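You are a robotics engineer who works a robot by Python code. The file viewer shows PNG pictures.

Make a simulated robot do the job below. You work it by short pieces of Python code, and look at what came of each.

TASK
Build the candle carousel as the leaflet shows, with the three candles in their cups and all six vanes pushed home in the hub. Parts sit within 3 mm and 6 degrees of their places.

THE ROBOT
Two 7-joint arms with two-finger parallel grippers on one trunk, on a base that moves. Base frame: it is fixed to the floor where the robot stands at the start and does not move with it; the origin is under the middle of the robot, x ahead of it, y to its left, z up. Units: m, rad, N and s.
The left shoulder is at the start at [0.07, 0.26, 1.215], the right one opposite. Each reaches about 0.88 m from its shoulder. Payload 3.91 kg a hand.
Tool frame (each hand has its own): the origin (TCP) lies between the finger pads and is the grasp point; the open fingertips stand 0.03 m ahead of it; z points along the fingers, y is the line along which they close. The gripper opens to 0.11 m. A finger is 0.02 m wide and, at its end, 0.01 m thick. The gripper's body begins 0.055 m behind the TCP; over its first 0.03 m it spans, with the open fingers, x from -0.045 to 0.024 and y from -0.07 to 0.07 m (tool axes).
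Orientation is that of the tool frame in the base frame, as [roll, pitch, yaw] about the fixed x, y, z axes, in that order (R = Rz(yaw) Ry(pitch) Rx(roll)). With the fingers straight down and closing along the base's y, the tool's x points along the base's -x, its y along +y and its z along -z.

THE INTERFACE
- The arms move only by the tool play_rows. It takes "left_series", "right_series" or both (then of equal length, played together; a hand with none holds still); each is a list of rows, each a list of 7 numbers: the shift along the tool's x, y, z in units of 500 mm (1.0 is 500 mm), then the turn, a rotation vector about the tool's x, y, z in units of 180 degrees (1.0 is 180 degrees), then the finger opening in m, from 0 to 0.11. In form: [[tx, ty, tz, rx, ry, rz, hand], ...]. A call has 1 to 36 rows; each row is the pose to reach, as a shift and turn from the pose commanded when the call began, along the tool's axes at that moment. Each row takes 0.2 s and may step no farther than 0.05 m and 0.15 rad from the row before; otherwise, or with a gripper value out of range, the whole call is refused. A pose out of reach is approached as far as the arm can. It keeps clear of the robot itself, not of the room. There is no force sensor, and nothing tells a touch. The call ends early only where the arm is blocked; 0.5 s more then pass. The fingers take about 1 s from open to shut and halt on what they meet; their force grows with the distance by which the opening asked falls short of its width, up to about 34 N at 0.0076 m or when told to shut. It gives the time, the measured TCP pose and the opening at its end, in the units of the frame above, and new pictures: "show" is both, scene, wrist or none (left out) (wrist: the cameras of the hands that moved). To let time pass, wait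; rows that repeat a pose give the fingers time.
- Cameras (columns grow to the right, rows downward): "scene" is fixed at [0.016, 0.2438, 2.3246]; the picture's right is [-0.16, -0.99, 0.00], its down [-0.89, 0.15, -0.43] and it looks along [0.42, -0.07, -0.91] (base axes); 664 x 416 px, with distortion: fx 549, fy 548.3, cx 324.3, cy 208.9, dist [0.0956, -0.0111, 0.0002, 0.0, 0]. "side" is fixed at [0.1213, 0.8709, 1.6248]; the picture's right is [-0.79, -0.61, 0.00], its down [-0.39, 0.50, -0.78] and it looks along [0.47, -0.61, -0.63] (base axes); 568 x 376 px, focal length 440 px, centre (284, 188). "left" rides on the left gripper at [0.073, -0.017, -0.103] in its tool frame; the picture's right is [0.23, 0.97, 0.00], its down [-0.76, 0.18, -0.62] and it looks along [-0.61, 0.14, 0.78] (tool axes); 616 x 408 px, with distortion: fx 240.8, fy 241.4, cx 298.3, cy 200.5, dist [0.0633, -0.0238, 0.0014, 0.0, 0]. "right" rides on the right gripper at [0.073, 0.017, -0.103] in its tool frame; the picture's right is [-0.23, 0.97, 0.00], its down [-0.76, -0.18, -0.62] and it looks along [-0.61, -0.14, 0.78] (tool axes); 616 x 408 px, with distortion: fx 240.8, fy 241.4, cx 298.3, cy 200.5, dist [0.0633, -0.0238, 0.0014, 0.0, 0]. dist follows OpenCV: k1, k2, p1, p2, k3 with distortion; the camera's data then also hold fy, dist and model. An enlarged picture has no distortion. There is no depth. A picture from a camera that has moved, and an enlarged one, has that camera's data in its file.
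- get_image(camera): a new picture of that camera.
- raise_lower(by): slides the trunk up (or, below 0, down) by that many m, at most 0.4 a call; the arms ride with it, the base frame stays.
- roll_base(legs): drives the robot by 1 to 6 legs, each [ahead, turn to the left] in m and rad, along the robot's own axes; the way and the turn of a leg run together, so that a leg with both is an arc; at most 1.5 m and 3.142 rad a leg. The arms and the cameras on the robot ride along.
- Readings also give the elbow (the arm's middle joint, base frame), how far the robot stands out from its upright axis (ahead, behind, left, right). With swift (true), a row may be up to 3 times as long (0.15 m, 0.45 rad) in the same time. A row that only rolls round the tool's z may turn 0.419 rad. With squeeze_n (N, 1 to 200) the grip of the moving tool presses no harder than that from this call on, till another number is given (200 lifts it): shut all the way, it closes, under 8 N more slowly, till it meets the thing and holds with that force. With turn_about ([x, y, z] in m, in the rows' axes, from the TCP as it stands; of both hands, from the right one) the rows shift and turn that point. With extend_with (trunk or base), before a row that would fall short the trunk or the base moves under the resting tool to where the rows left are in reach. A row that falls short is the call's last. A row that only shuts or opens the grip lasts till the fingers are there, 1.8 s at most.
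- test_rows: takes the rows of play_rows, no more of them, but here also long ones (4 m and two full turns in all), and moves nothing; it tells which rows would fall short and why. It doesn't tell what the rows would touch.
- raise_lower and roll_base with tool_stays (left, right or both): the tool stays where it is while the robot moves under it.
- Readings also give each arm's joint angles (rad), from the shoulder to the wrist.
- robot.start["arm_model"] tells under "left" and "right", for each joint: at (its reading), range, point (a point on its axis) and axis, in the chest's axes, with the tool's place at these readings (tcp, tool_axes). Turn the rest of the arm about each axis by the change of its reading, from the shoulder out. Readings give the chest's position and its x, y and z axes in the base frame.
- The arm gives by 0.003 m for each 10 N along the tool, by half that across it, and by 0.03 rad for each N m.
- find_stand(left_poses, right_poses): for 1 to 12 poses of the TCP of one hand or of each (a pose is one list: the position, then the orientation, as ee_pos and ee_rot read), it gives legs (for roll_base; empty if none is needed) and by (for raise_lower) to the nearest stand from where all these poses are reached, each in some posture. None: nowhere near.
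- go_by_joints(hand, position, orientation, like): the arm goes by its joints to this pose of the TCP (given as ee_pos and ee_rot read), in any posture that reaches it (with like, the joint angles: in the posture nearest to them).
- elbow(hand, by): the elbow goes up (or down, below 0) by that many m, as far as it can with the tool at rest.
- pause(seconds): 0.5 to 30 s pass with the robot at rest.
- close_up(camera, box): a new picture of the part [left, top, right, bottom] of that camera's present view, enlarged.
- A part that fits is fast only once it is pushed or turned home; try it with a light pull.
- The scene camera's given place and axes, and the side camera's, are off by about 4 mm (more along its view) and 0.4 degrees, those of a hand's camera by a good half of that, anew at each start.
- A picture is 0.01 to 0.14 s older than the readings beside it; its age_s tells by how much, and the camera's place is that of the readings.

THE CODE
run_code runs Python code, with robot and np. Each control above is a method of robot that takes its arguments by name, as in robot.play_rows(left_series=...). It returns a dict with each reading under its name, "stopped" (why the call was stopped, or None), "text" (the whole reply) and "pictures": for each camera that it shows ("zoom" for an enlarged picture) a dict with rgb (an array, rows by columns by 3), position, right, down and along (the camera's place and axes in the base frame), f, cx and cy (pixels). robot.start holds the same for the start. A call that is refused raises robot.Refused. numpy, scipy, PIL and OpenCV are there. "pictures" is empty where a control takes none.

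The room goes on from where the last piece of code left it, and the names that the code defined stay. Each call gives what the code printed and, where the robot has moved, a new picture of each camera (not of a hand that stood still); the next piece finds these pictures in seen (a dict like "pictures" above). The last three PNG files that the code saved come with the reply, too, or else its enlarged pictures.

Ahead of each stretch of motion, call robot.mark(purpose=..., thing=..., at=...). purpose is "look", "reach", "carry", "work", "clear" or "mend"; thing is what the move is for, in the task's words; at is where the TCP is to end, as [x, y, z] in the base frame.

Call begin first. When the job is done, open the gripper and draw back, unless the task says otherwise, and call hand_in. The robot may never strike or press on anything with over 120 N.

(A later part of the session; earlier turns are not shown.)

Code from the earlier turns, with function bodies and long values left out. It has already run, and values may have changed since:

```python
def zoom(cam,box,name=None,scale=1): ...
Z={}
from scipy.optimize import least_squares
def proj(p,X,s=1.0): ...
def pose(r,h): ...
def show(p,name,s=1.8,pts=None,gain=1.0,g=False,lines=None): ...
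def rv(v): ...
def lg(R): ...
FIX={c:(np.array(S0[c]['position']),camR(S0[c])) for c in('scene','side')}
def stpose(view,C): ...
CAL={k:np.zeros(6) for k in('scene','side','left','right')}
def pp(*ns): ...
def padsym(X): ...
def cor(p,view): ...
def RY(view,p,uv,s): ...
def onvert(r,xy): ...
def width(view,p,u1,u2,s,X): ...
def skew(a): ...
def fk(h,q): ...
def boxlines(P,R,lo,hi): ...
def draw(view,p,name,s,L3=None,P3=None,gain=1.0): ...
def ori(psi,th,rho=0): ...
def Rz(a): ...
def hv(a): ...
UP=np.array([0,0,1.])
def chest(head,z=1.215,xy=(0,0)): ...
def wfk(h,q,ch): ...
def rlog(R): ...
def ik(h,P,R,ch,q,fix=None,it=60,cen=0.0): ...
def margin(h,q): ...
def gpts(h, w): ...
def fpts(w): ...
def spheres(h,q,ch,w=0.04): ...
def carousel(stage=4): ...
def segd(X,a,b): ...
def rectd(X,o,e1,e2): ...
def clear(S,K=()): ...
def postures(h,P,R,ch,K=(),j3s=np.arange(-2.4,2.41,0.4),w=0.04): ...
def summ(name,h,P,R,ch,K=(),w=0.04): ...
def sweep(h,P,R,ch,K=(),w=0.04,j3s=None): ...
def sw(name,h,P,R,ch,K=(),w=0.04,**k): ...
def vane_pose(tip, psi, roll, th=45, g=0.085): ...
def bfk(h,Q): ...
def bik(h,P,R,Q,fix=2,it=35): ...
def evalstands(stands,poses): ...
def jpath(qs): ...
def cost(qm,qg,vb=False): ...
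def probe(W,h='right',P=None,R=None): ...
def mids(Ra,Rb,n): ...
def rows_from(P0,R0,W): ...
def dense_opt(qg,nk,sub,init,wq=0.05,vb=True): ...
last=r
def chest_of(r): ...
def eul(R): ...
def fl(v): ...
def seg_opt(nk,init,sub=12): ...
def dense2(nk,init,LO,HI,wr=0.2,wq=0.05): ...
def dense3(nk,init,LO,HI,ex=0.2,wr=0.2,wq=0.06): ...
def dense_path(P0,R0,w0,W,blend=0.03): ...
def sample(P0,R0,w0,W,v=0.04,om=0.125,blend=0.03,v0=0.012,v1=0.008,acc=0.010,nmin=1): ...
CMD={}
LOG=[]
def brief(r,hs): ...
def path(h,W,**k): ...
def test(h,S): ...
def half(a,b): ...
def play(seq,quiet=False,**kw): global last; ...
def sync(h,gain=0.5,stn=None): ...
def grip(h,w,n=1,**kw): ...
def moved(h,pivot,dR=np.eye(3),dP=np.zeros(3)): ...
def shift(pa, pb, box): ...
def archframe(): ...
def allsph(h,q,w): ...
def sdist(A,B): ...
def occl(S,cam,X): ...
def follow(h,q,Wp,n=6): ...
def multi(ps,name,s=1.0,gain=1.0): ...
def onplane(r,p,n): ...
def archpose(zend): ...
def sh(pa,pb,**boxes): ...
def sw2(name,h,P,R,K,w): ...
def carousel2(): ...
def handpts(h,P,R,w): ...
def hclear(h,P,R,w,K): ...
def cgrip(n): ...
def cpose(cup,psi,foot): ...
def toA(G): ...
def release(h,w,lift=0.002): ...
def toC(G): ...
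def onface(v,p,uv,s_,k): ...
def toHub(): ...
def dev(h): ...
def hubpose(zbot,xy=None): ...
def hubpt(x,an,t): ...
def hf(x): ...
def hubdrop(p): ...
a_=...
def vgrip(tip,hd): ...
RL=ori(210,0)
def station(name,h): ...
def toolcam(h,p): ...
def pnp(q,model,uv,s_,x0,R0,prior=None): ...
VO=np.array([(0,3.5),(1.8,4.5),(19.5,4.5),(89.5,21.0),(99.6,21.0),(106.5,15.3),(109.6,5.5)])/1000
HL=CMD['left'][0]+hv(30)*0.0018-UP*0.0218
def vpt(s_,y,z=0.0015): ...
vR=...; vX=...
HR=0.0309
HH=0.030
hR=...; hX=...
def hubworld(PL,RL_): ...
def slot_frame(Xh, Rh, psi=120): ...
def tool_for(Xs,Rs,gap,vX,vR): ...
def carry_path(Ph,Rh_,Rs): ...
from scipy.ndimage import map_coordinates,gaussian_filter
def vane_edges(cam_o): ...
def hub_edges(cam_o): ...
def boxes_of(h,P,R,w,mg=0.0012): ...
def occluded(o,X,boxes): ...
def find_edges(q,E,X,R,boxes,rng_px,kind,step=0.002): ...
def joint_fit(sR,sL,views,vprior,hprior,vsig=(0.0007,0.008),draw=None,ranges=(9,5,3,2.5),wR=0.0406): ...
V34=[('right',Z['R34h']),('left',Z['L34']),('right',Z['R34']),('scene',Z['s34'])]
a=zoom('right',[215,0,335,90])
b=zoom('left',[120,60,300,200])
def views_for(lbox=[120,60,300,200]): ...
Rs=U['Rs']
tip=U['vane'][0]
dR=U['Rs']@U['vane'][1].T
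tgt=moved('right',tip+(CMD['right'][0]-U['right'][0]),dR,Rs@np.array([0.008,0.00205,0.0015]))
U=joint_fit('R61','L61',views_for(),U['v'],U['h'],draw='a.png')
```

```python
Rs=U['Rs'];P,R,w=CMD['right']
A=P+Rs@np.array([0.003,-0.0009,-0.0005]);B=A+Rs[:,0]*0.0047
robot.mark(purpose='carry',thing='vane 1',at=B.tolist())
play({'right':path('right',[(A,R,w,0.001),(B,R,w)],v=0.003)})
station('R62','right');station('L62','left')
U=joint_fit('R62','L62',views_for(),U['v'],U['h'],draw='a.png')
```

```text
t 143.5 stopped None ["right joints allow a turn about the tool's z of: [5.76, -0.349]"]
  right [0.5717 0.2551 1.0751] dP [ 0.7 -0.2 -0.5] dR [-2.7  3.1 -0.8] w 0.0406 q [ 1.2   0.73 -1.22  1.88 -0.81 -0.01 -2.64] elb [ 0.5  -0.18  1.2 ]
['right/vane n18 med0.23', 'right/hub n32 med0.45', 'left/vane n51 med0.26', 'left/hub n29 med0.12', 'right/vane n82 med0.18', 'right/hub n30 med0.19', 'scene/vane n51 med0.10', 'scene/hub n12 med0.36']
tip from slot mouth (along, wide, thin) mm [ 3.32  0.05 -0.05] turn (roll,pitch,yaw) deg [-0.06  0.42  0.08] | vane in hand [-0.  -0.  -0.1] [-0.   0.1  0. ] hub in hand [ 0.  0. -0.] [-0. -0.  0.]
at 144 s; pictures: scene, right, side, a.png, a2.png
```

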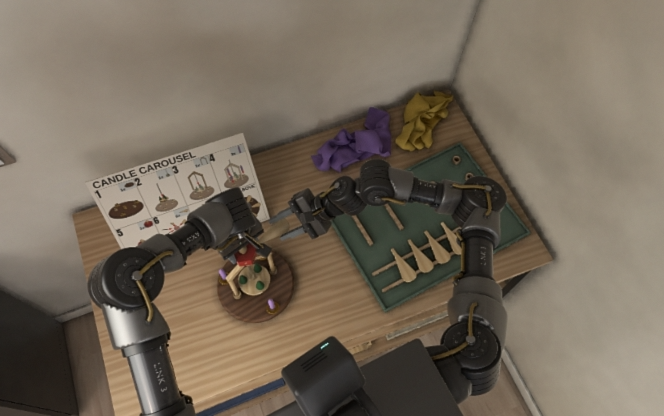

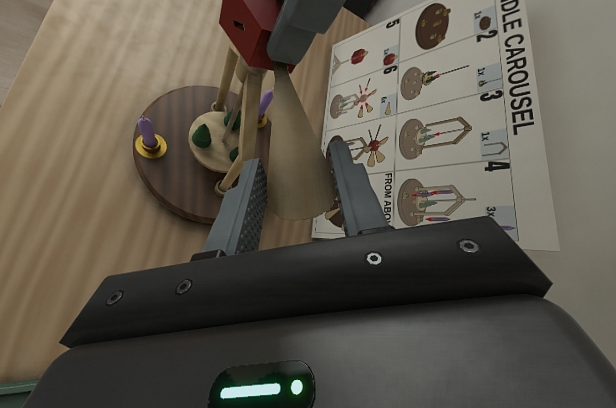

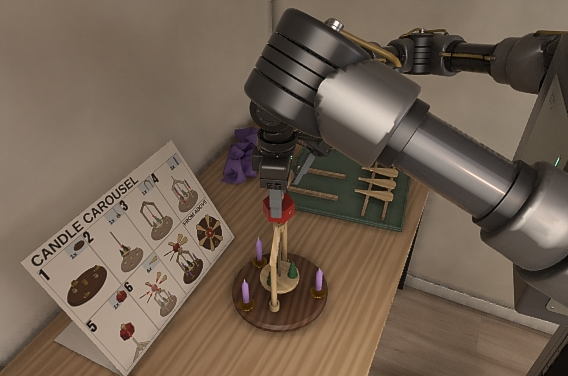

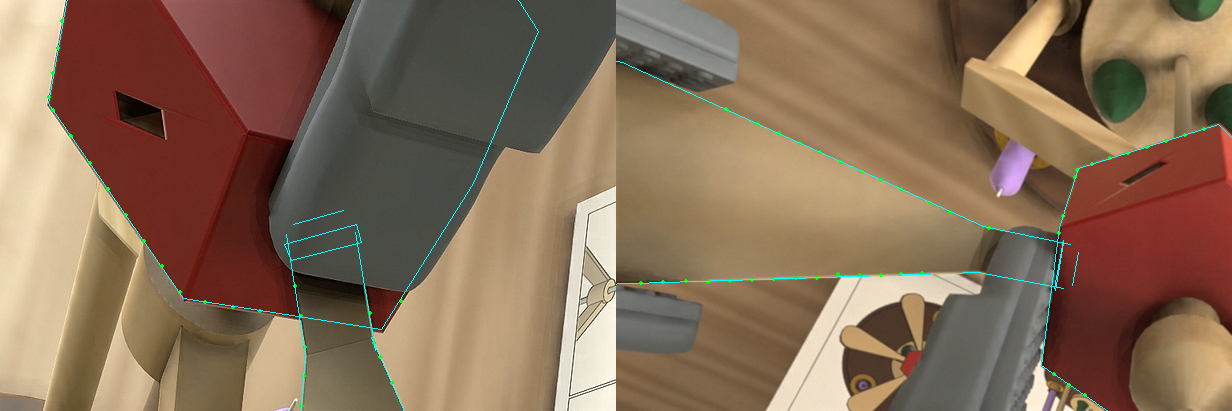

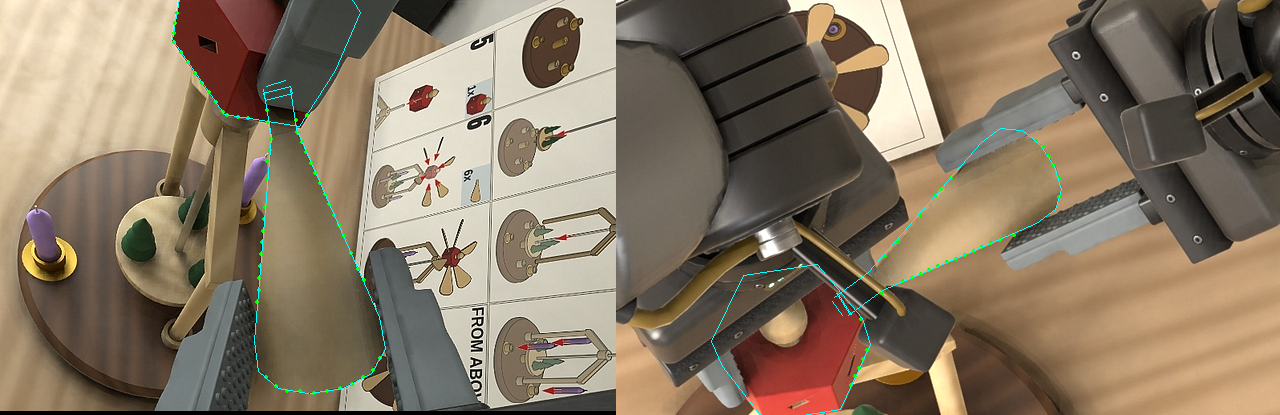

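```python
Rs=U['Rs'];P,R,w=CMD['right']
B=P+Rs[:,0]*0.0165
robot.mark(purpose='work',thing='vane 1',at=B.tolist())
play({'right':path('right',[(B,R,w)],v=0.004)})
print('left',pose(last,'left')[0]-CMD['left'][0],last['left_width'])
station('R63','right');station('L63','left')
U=joint_fit('R63','L63',views_for(),U['v'],U['h'],draw='a.png')
print(U['hub'][0],U['right'][0]-CMD['right'][0])
```

```text
t 145.0 stopped None ["right joints allow a turn about the tool's z of: [5.76, -0.349]"]
  right [0.5641 0.2649 1.0753] dP [ 1.4 -4.7 -0.3] dR [-8.6 -3.9 -7.7] w 0.0406 q [ 1.2   0.71 -1.22  1.89 -0.82 -0.05 -2.62] elb [ 0.5  -0.17  1.2 ]
left [-0.0021  0.0028 -0.0011] 0.0532
['right/vane n8 med0.39', 'right/hub n32 med0.28', 'left/vane n40 med0.25', 'left/hub n26 med0.16', 'right/vane n74 med0.17', 'right/hub n30 med0.20', 'scene/vane n39 med0.22', 'scene/hub n17 med0.21']
tip from slot mouth (along, wide, thin) mm [10.88  0.2  -0.4 ] turn (roll,pitch,yaw) deg [-0.27  1.82  0.43] | vane in hand [-0.1 -0.   0.1] [0. 0. 0.] hub in hand [-0. -0. -0.] [-0.  0. -0.]
[0.5189 0.3674 1.0746] [ 0.0025 -0.0038 -0.0003]
at 145 s; pictures: scene, right, side, a.png, a2.png
```

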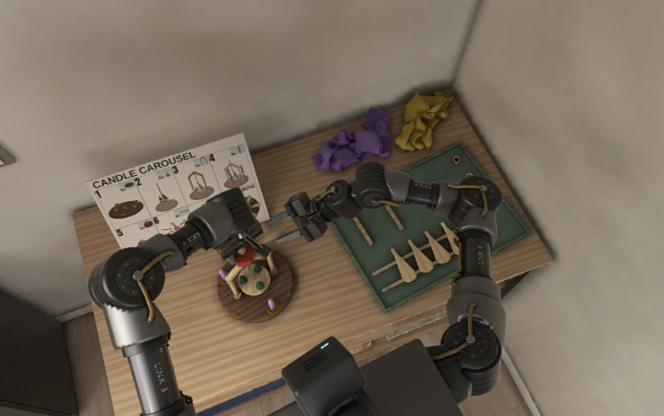

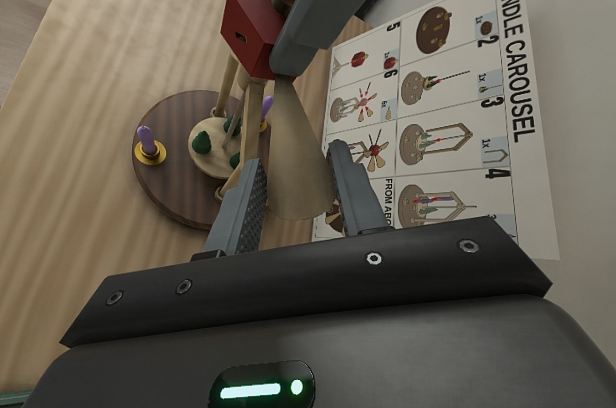

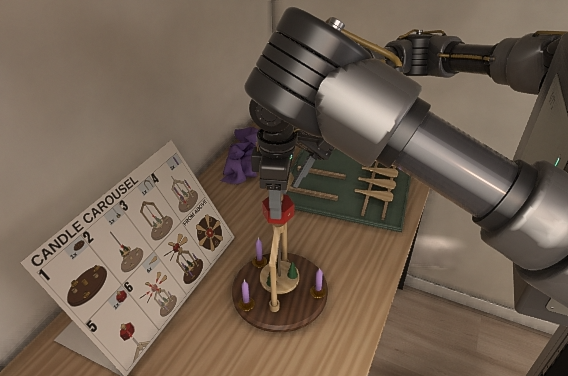

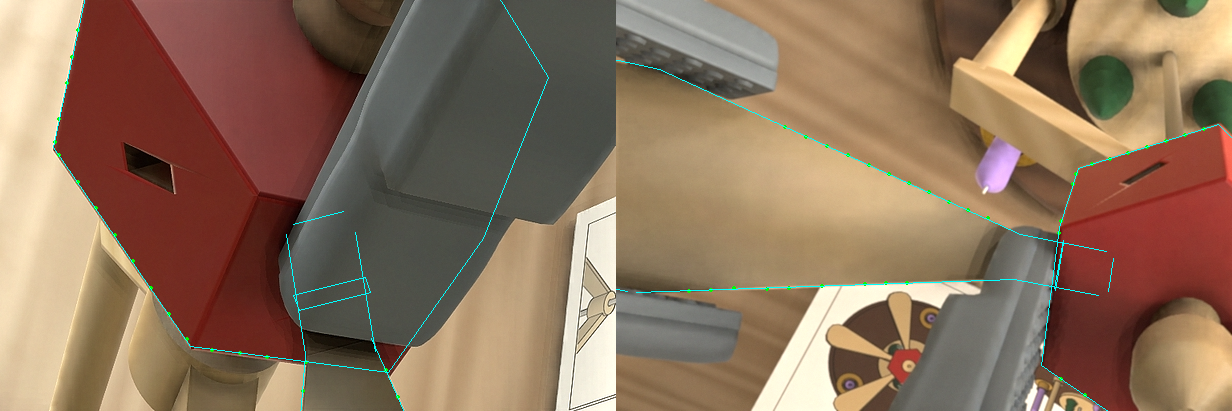

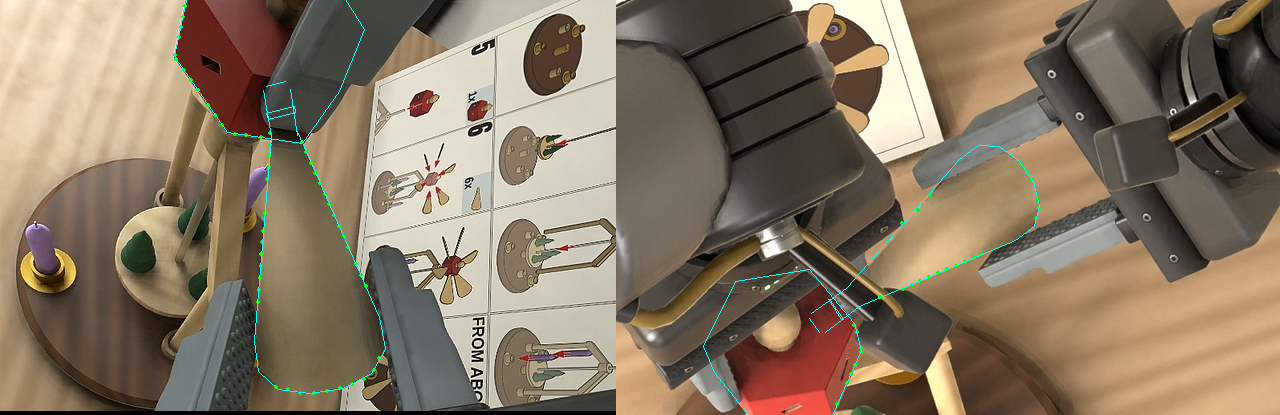

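```python
print('hub tilt',U['hub'][1][:,2],'vane',U['vane'])
a=zoom('left',[130,140,230,220]);b=zoom('right',[310,90,410,200])
multi([a,b],'a.png')
a=zoom('side',[185,205,235,255]);b=zoom('side',[150,225,210,290])
multi([a,b],'b.png')
a=zoom('right',[250,45,320,110]);b=zoom('left',[200,110,280,180])
multi([a,b],'c.png',1,1.8)
print(VO)
```

```text
hub tilt [ 0.0074 -0.0154  0.9999] vane (array([0.5269, 0.3538, 1.0591]), array([[-0.4948, -0.705 , -0.5081],
       [ 0.8689, -0.4103, -0.2768],
       [-0.0133, -0.5784,  0.8156]]))
[[0.     0.0035]
 [0.0018 0.0045]
 [0.0195 0.0045]
 [0.0895 0.021 ]
 [0.0996 0.021 ]
 [0.1065 0.0153]
 [0.1096 0.0055]]
at 145 s; pictures: a.png, b.png, c.png
```

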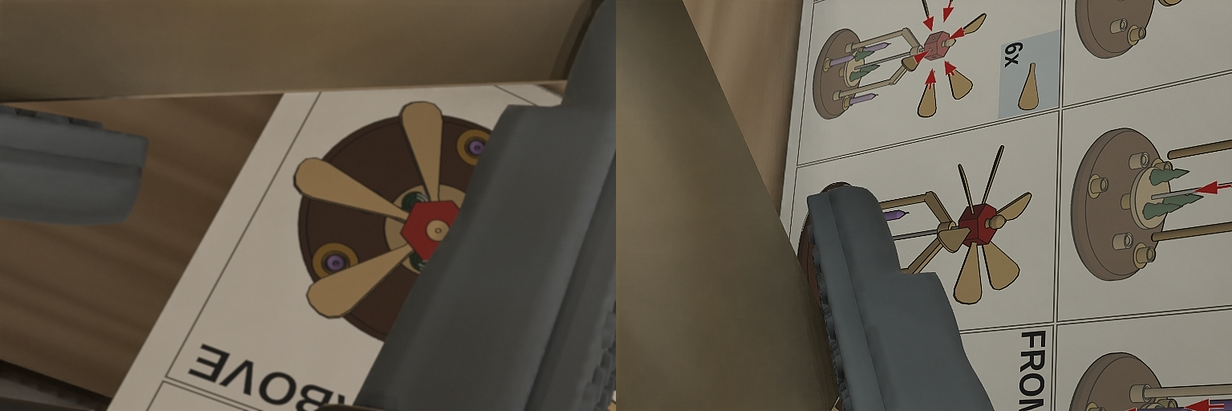

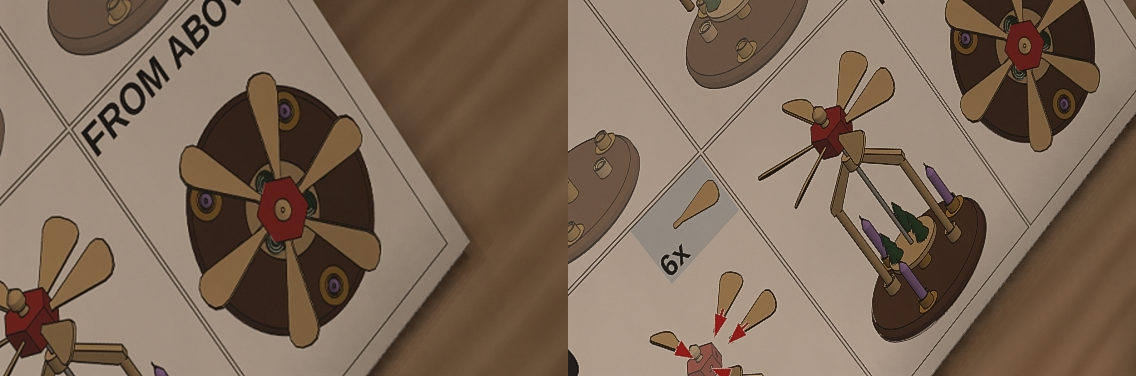

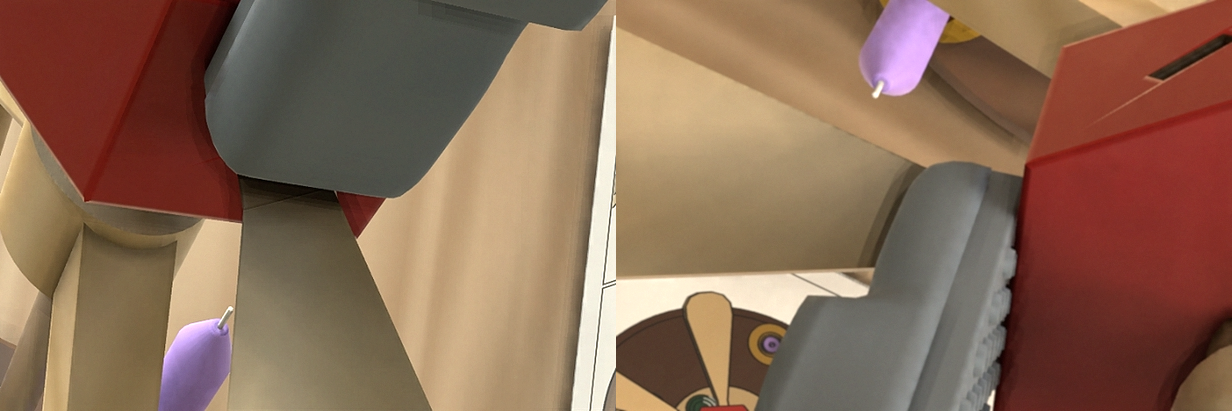

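```python
Xh0=np.array([0.5207,0.3639,1.0745])
def upright(R):
    z=R[:,2];return rv(np.cross(z,UP))@R
def correct(h,act,des):
    # move the command by what takes the object's actual pose to the desired one
    dR=des[1]@act[1].T;Pa,Ra=U[h];Pd=des[0]+dR@(Pa-act[0]);P,R,w=CMD[h]
    return (P+Pd-Pa,dR@R,w)
def align(U,depth,Xh=None):
    hub=(Xh0 if Xh is None else Xh,upright(U['hub'][1]));Xs,Rs=slot_frame(*hub)
    return correct('left',U['hub'],hub),correct('right',U['vane'],(Xs+Rs[:,0]*depth,Rs))
tl,tr=align(U,0.0109+0.001)
for h,t in(('left',tl),('right',tr)): print(h,((t[0]-CMD[h][0])*1000).round(1),(lg(t[1]@CMD[h][1].T)*1000).round(1))
base0=zoom('scene',[205,240,310,330]);side0=zoom('side',[225,230,335,340])
robot.mark(purpose='work',thing='vane 1',at=tr[0].tolist())
play({'right':path('right',[tr],v=0.004,nmin=3),'left':path('left',[tl],v=0.004,nmin=3)})
station('R64','right');station('L64','left')
U=joint_fit('R64','L64',views_for(),U['v'],U['h'],draw='a.png')
def defl(U):
    for h in('left','right'): print(' ',h,'give',(U['Rs'].T@(U[h][0]-CMD[h][0])*1000).round(1),'rot',(U['Rs'].T@lg(U[h][1]@CMD[h][1].T)*1000).round(1))
    print('  hub',((U['hub'][0]-Xh0)*1000).round(1),'tilt',(U['hub'][1][:2,2]*1000).round(1))
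defl(U)
```

```text
left [ 1.6 -3.2 -0.1] [-15.4  -7.4   0. ]
right [ 2.6 -2.5 -0.6] [ 8.5 11.8 12.1]
t 146.1 stopped None ["left joints allow a turn about the tool's z of: [0.349, -6.109]", "right joints allow a turn about the tool's z of: [5.76, -0.349]"]
  right [0.5677 0.2645 1.0751] dP [ 2.4 -2.5  0. ] dR [-7.6 -7.4 -2.7] w 0.0406 q [ 1.2   0.71 -1.22  1.87 -0.81 -0.01 -2.64] elb [ 0.5  -0.18  1.2 ]
  left [0.5211 0.3658 1.0947] dP [-1.1  4.  -0.9] dR [11.6  8.8  5. ] w 0.0532 q [ 1.99 -0.01 -2.06  1.52 -1.09  0.44 -2.94] elb [0.35 0.53 1.44]
['right/vane n7 med0.31', 'right/hub n32 med0.26', 'left/vane n41 med0.25', 'left/hub n28 med0.14', 'right/vane n74 med0.15', 'right/hub n30 med0.17', 'scene/vane n46 med0.22', 'scene/hub n17 med0.21']
tip from slot mouth (along, wide, thin) mm [11.5   0.16 -0.38] turn (roll,pitch,yaw) deg [-0.    0.17 -0.02] | vane in hand [-0.2 -0.   0.2] [ 0.   0.1 -0. ] hub in hand [ 0.1  0.  -0.1] [0. 0. 0.]
  left give [ 3.5  0.7 -0.3] rot [  0.9 -13.9  -5.4]
  right give [-4.2 -0.8 -1. ] rot [-3.  11.4  4.9]
  hub [0.1 1.  0. ] tilt [-1.4 -1. ]
at 146 s; pictures: scene, side, a.png, a2.png
```

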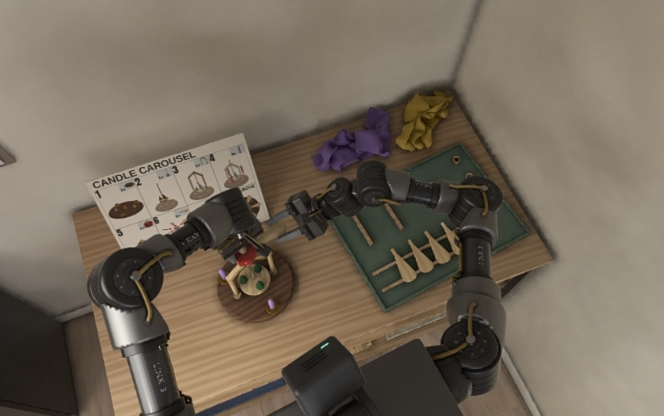

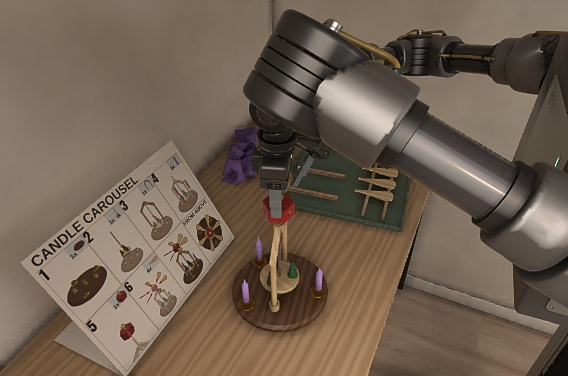

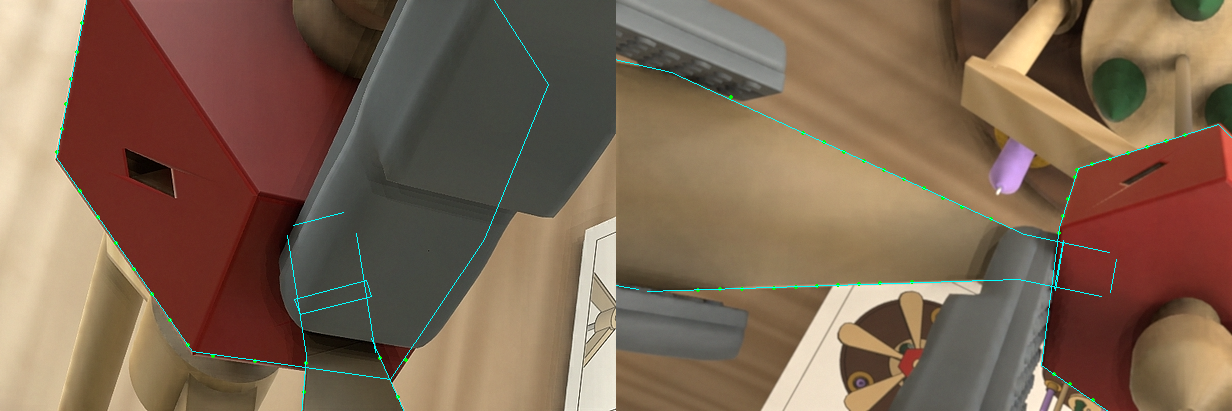

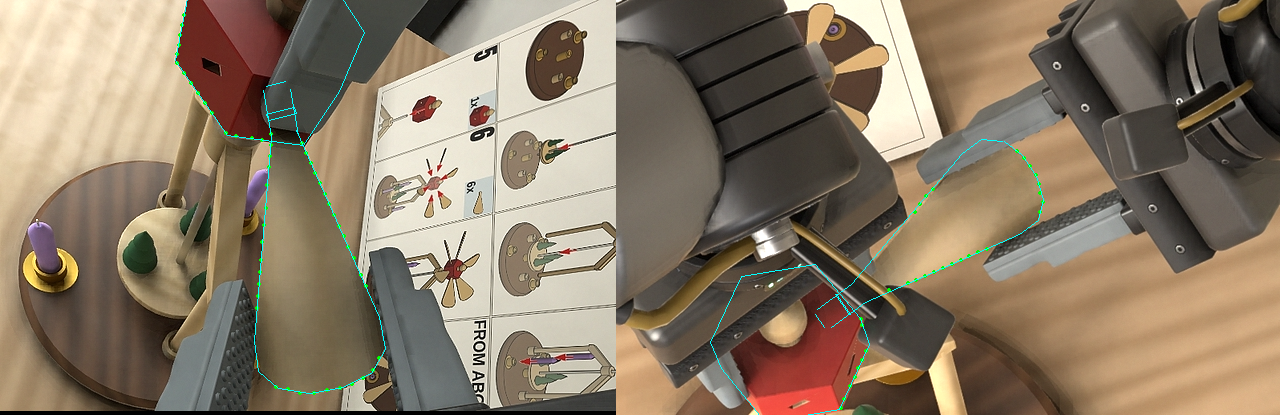

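```python
tl,tr=align(U,U['d'][0]+0.004)
robot.mark(purpose='work',thing='vane 1',at=tr[0].tolist())
play({'right':path('right',[tr],v=0.003,nmin=3),'left':path('left',[tl],v=0.003,nmin=3)})
station('R65','right');station('L65','left')
U=joint_fit('R65','L65',views_for(),U['v'],U['h'],draw='a.png');defl(U)
```

```text
t 147.1 stopped None ["left joints allow a turn about the tool's z of: [0.349, -6.109]", "right joints allow a turn about the tool's z of: [5.76, -0.349]"]
  right [0.5666 0.2643 1.0753] dP [ 3.3 -5.2  0. ] dR [-15.2  -8.4 -11. ] w 0.0406 q [ 1.2   0.71 -1.22  1.88 -0.82 -0.02 -2.63] elb [ 0.5  -0.17  1.2 ]
  left [0.521  0.366  1.0947] dP [-1.2  5.2 -0.9] dR [17.  12.3  4.9] w 0.0532 q [ 1.99 -0.01 -2.06  1.52 -1.1   0.44 -2.94] elb [0.35 0.53 1.44]
['right/vane n6 med0.38', 'right/hub n29 med0.18', 'left/vane n39 med0.34', 'left/hub n23 med0.15', 'right/vane n73 med0.14', 'right/hub n32 med0.13', 'scene/vane n38 med0.31', 'scene/hub n20 med0.22']
tip from slot mouth (along, wide, thin) mm [12.01  0.16 -0.34] turn (roll,pitch,yaw) deg [ 0.12  1.03 -0.08] | vane in hand [-0.2  0.   0.1] [-0.   0.1 -0. ] hub in hand [ 0.1  0.  -0. ] [-0.   0.1 -0. ]
  left give [ 4.7  0.4 -0.6] rot [  0.5 -19.5  -8.8]
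  right give [-6.1 -0.5 -0.4] rot [-1.9 21.6  0.6]
  hub [-0.3  1.3 -0. ] tilt [ 2.1 -6.3]
at 147 s; pictures: scene, side, a.png, a2.png
```

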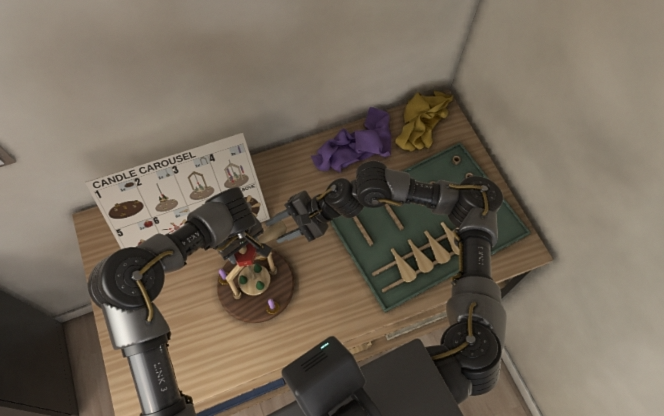

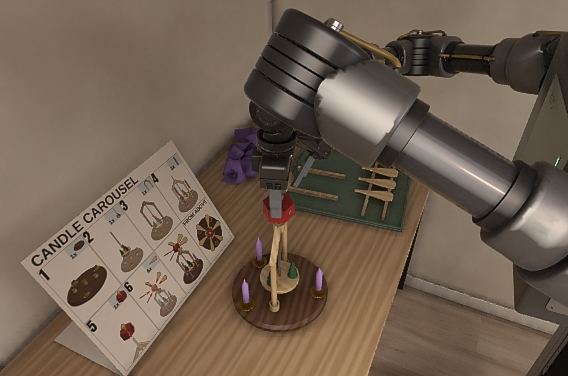

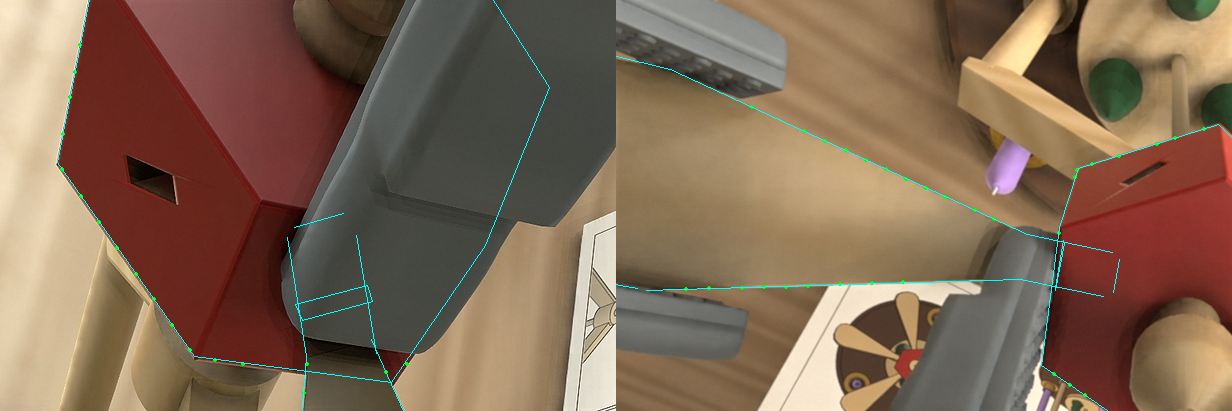

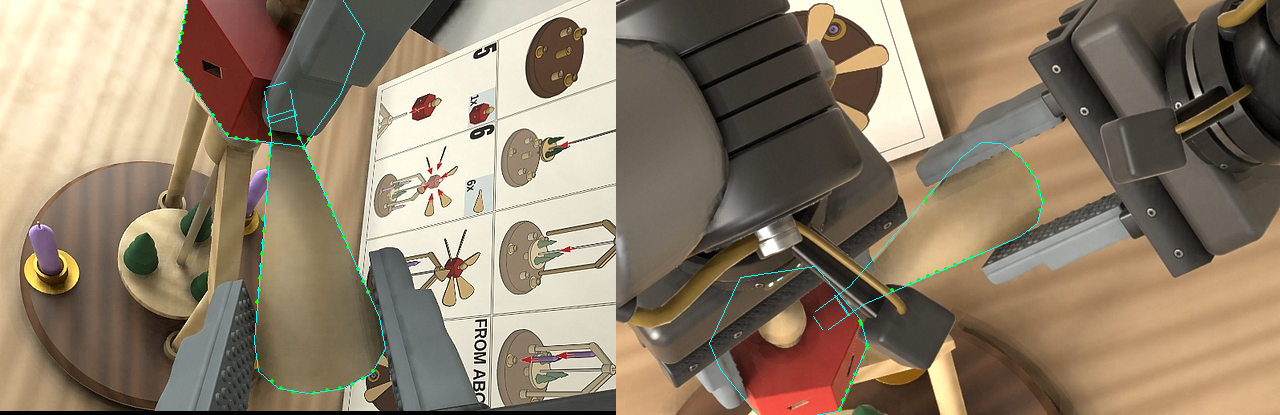

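```python
PL,RL_=U['left'];PR,RR=U['right']
def camof(c,p,U):
    t=toolcam(c,p);P,R=U[c];t.update(position=P+R@t['position'],right=R@t['right'],down=R@t['down'],along=R@t['along']);return t
a=zoom('right',[250,45,320,110]);b=zoom('left',[200,105,280,185])
sgn=np.sign((RL_.T@(U['Xs']-PL))[1]);print(sgn)
ims=[]
for c,p in(('right',a),('left',b)):
    q=camof(c,p,U);L=[]
    for zt in(0.0285,0.031):
        L.append(proj(q,PL+np.array([(-.01,.0266*sgn,zt),(.01,.0266*sgn,zt),(.01,.0366*sgn,zt),(-.01,.0366*sgn,zt),(-.01,.0266*sgn,zt)])@RL_.T))
    ims.append(show(p,None,1.5,lines=L,gain=1.8))
multi(ims,'a.png')
X,R=U['vane']
for s in (0.0195,0.022,0.025,0.030):
    hw=np.interp(s,VO[:,0],VO[:,1])
    print(s,[(RL_.T@(X+R@np.array([-s,k*hw,0.0015])-PL)*1000).round(1) for k in(-1,1)])
```

```text
-1.0
0.0195 [array([ -3.7, -34.3,  31.6]), array([  3.6, -34.3,  36.8])]
0.022 [array([ -4.2, -36.8,  31.2]), array([  4.1, -36.8,  37.1])]
0.025 [array([ -4.7, -39.8,  30.8]), array([  4.7, -39.9,  37.4])]
0.03 [array([ -5.7, -44.8,  30. ]), array([  5.7, -44.9,  38.1])]
at 147 s; pictures: a.png
```

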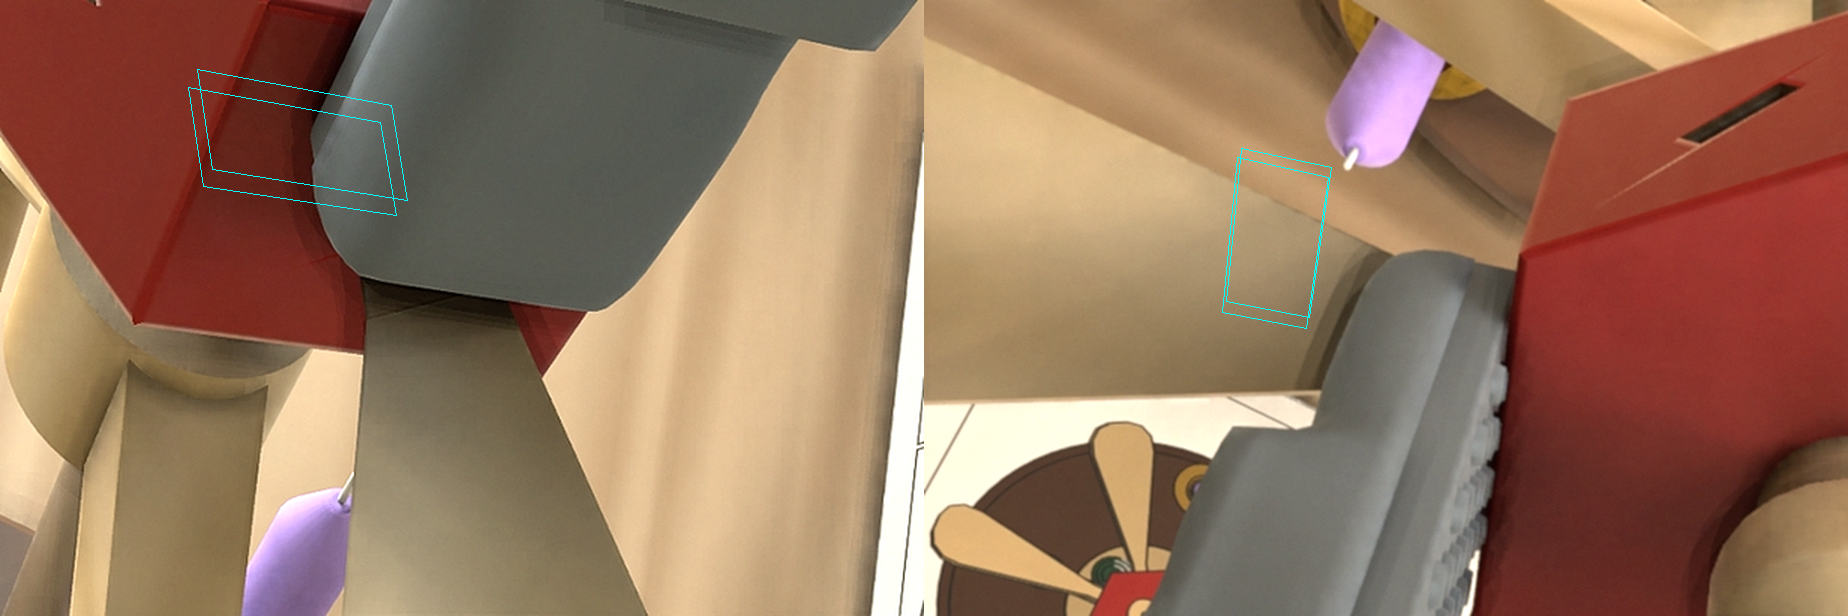

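```python
for e in LOG[-8:]: print(e[0],e[1].round(4))
c62=[e for e in LOG if e[0]=='right'][-4];print(c62[1])
a=U['Rs'][:,0].copy();a[2]=0;a/=np.linalg.norm(a)
tr=(c62[1]+a*0.007,c62[2],0.0);tl=(HL.copy(),RL.copy(),0.0)
print(tr[0]-CMD['right'][0],tl[0]-CMD['left'][0])
assert np.linalg.norm(tr[0]-CMD['right'][0])<0.012
HL2=HL+UP*0.0033
robot.mark(purpose='mend',thing='hub',at=HL2.tolist())
play({'right':path('right',[tr],v=0.004,nmin=2),'left':path('left',[tl],v=0.004,nmin=2)})
grip('left',0.060)
assert last['left_width']>0.057
play({'left':[(HL+UP*0.002,RL,0.060),(HL2,RL,0.060)]})
print(dev('left'))
if dev('left')<0.003: grip('left',0.0)
station('R66','right');station('L66','left')
hp=(U['h'][0]+np.array([0,0,0.0033]),U['h'][1])
U=joint_fit('R66','L66',views_for(),U['v'],hp,draw='a.png');defl(U);print(U['h'][0])
```

```text
right [0.5797 0.2424 1.0761]
right [0.574  0.2481 1.0755]
right [0.571  0.2553 1.0756]
right [0.5627 0.2696 1.0756]
right [0.5653 0.267  1.0751]
left [0.5222 0.3618 1.0956]
right [0.5633 0.2695 1.0753]
left [0.5222 0.3608 1.0956]
[0.571  0.2553 1.0756]
[ 0.0041 -0.0082  0.0003] [-0.0016  0.0042  0.0001]
t 147.9 stopped None ["left joints allow a turn about the tool's z of: [0.349, -6.109]", "right joints allow a turn about the tool's z of: [5.76, -0.349]"]
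  right [0.5652 0.2623 1.0772] dP [-2.2  1.   1.6] dR [ 3.2 -1.5  3. ] w 0.0406 q [ 1.19  0.72 -1.22  1.89 -0.81 -0.03 -2.64] elb [ 0.5  -0.18  1.2 ]
  left [0.5198 0.3639 1.0964] dP [-0.8 -1.1  0.7] dR [-5.1  1.7 -3. ] w 0.0532 q [ 1.99 -0.01 -2.06  1.52 -1.09  0.44 -2.95] elb [0.35 0.53 1.44]
t 148.4 stopped None ["left joints allow a turn about the tool's z of: [0.349, -6.109]"]
  left [0.5212 0.3646 1.0969] dP [ 0.6 -0.4  1.2] dR [-5.1  1.7 -3. ] w 0.06 q [ 1.99 -0.01 -2.06  1.52 -1.09  0.44 -2.95] elb [0.35 0.53 1.44]
t 149.1 stopped None ["left joints allow a turn about the tool's z of: [0.349, -6.109]"]
  left [0.5217 0.3639 1.101 ] dP [ 1.1 -1.1  2. ] dR [-5.1  1.7 -3. ] w 0.06 q [ 1.99 -0.01 -2.06  1.52 -1.09  0.45 -2.95] elb [0.35 0.53 1.44]
0.0025379164242249003
t 150.2 stopped None ["left joints allow a turn about the tool's z of: [0.349, -6.109]"]
  left [0.5219 0.3634 1.101 ] dP [ 1.3 -1.6  2. ] dR [-6.7 -1.6 -3. ] w 0.0532 q [ 2.   -0.01 -2.06  1.52 -1.09  0.44 -2.95] elb [0.35 0.53 1.44]
['right/vane n10 med0.89', 'right/hub n31 med0.43', 'left/vane n41 med0.19', 'left/hub n30 med0.30', 'right/vane n80 med0.19', 'right/hub n36 med0.18', 'scene/vane n41 med0.26', 'scene/hub n14 med0.36']
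tip from slot mouth (along, wide, thin) mm [11.99  0.35  0.09] turn (roll,pitch,yaw) deg [-0.28  0.48  0.31] | vane in hand [-0.3  0.1  0.3] [-0.1  0.1 -0.1] hub in hand [1.1 0.3 0.8] [-0.3  0.1 -0.2]
  left give [-1.2 -0.3  1. ] rot [0.3 7.  0.4]
  right give [ 1.6 -0.5  1. ] rot [-4.7 -0.   5.3]
  hub [-0.2 -0.2  0.9] tilt [-4.5 -4.2]
[0.0004 0.0003 0.0245]
at 150 s; pictures: scene, left, side, a.png, a2.png
```

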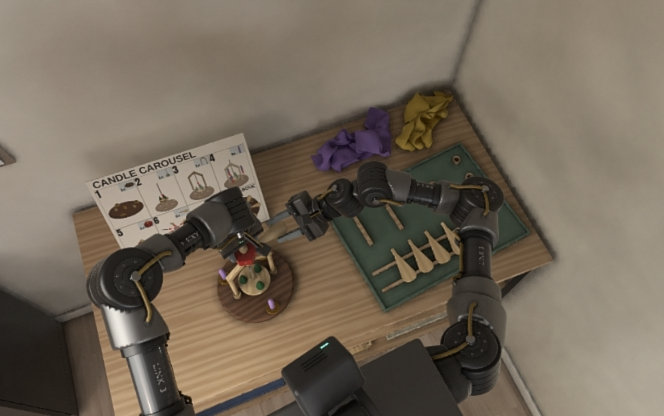

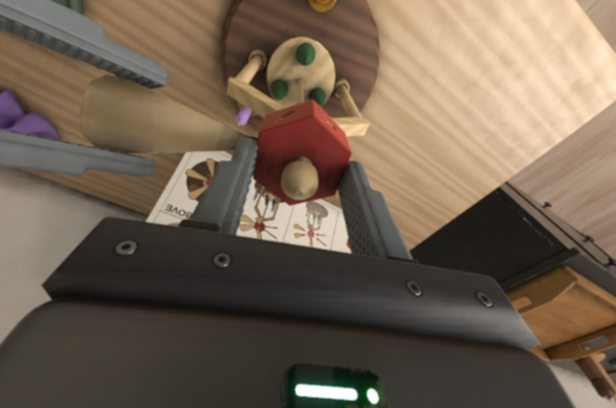

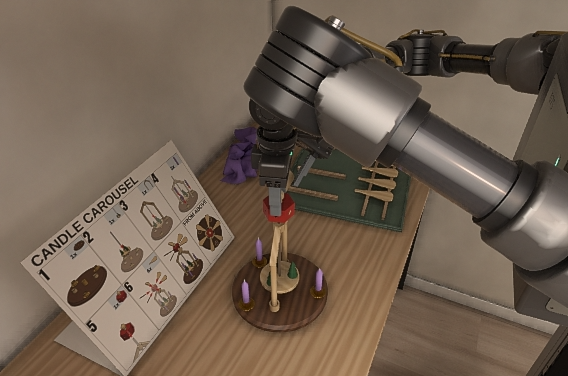

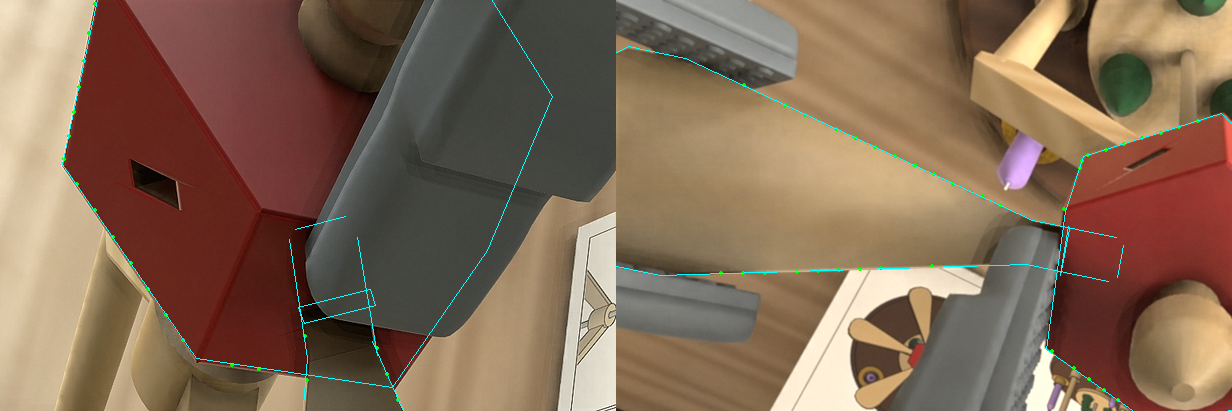

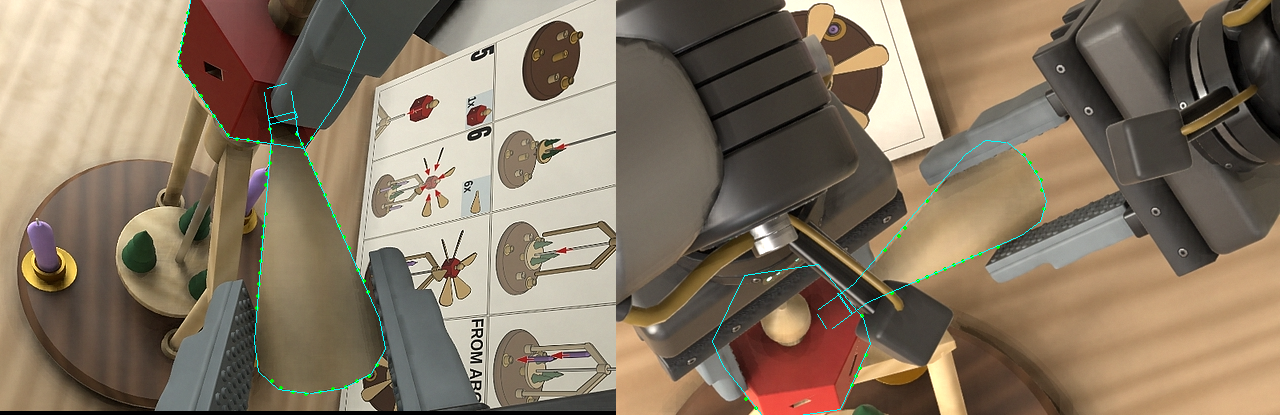

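```python
a=zoom('side',[192,211,226,253]);print(a['rgb'].shape,a['f'])
show(a,'a.png',2.5,gain=1.6)
b=zoom('left',[175,150,235,215]);print(b['rgb'].shape,b['f'])
show(b,'b.png',2.2,gain=1.3)
```

```text
(376, 568, 3) 3937.7
(411, 616, 3) 1533.4
at 150 s; pictures: a.png, b.png
```

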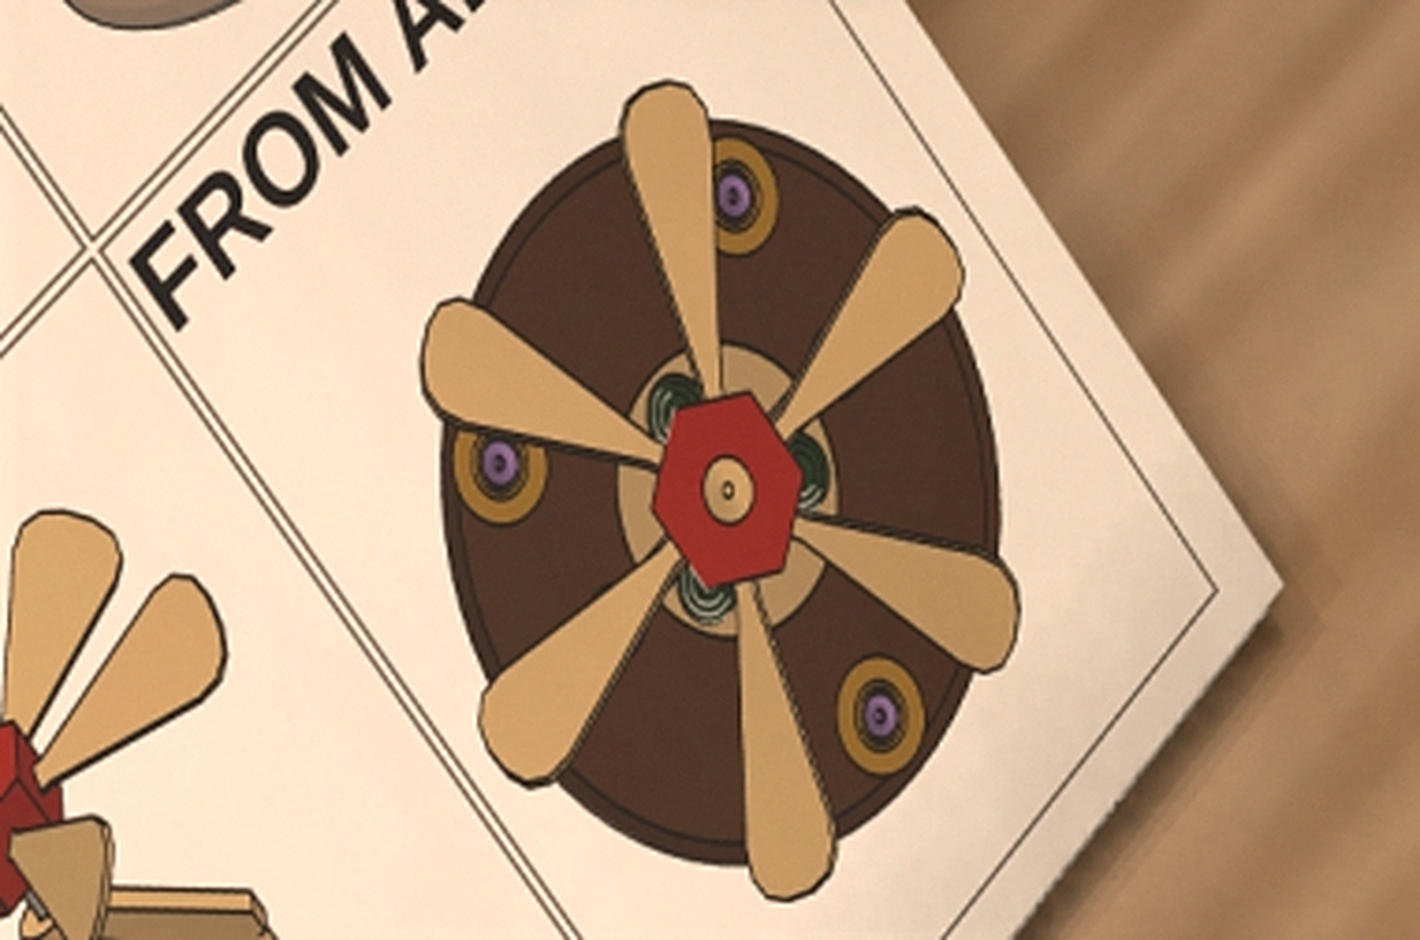

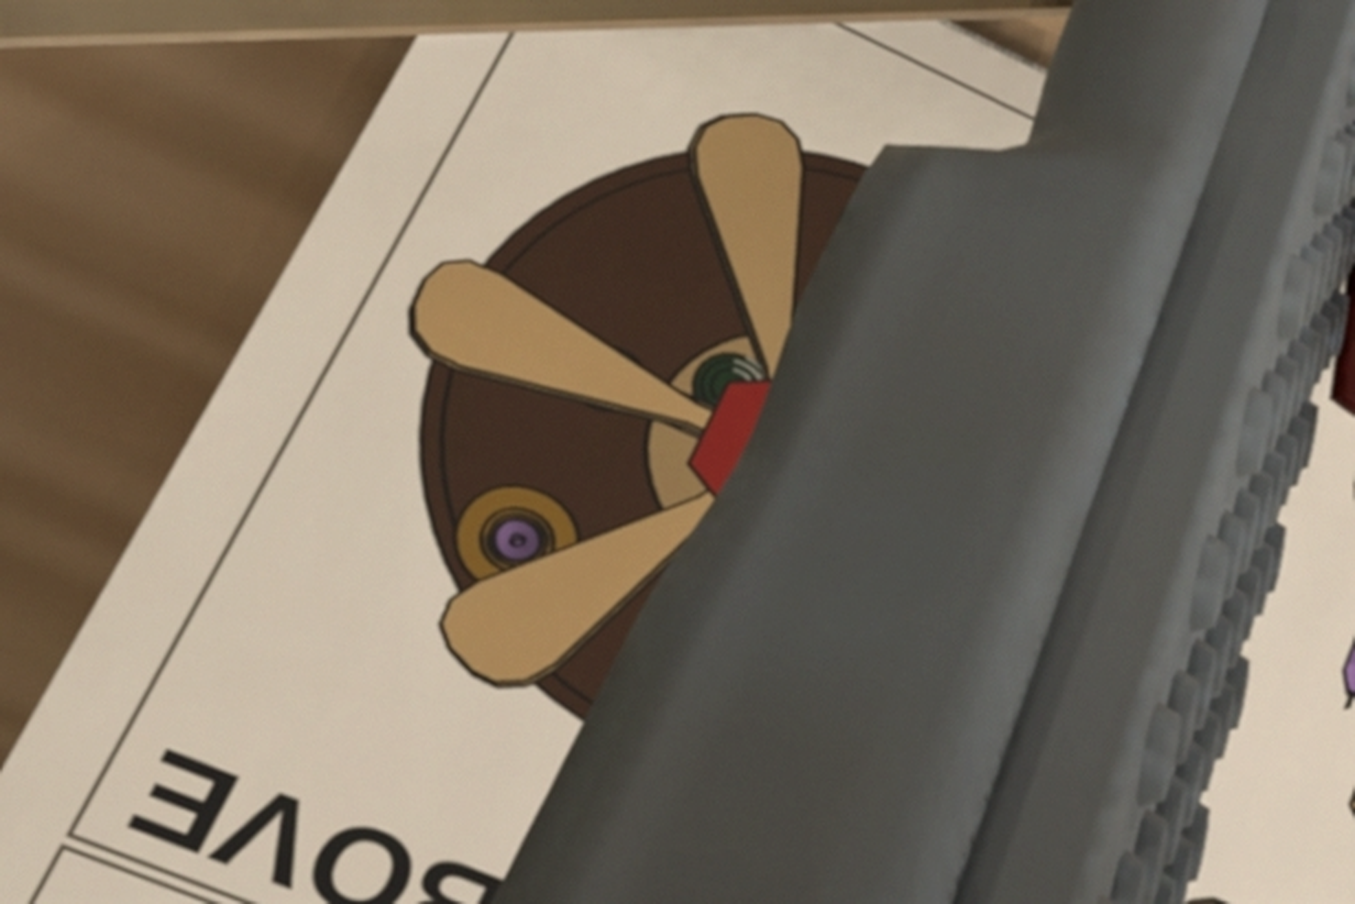

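```python
P,R,w=CMD['right'];tr=(P+a_*0.0 if False else P,R,w)
ax=U['Rs'][:,0].copy();ax[2]=0;ax/=np.linalg.norm(ax)
tr=(P+ax*0.0095,R,w)
tl=(CMD['left'][0]-UP*0.0007-ax*0.001,CMD['left'][1],0.0)
robot.mark(purpose='work',thing='vane 1',at=tr[0].tolist())
play({'right':path('right',[tr],v=0.004,nmin=3),'left':path('left',[tl],v=0.004,nmin=3)})
station('R67','right');station('L67','left')
U=joint_fit('R67','L67',views_for(),U['v'],U['h'],draw='a.png');defl(U);print(U['h'][0])
```

```text
t 151.3 stopped None ["left joints allow a turn about the tool's z of: [0.349, -6.109]", "right joints allow a turn about the tool's z of: [5.76, -0.349]"]
  right [0.5649 0.2668 1.0759] dP [ 2.2 -2.7  0.3] dR [-5.2 -4.7  1. ] w 0.0406 q [ 1.2   0.71 -1.22  1.89 -0.82 -0.04 -2.63] elb [ 0.5  -0.17  1.2 ]
  left [0.5204 0.3655 1.099 ] dP [-0.7  1.4  0.7] dR [4.  2.3 1. ] w 0.0532 q [ 2.   -0.01 -2.06  1.52 -1.1   0.45 -2.95] elb [0.35 0.52 1.44]
['right/vane n6 med0.15', 'right/hub n34 med0.32', 'left/vane n33 med0.16', 'left/hub n25 med0.25', 'right/vane n71 med0.12', 'right/hub n34 med0.15', 'scene/vane n40 med0.50', 'scene/hub n14 med0.34']
tip from slot mouth (along, wide, thin) mm [14.32  0.4  -0.37] turn (roll,pitch,yaw) deg [-0.12  1.54  0.79] | vane in hand [-0.1 -0.1  0.2] [-0.1  0.1  0. ] hub in hand [-0.  -0.   0.2] [-0.2  0.1 -0.1]
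  left give [ 1.8 -0.5  1. ] rot [-0.1 -2.9 -3.7]
  right give [-3.1 -0.3  0.5] rot [-2.8  6.   6.3]
  hub [-1.2  1.8  0.2] tilt [ -0.1 -17.1]
[0.0004 0.0003 0.0247]
at 151 s; pictures: scene, right, side, a.png, a2.png
```

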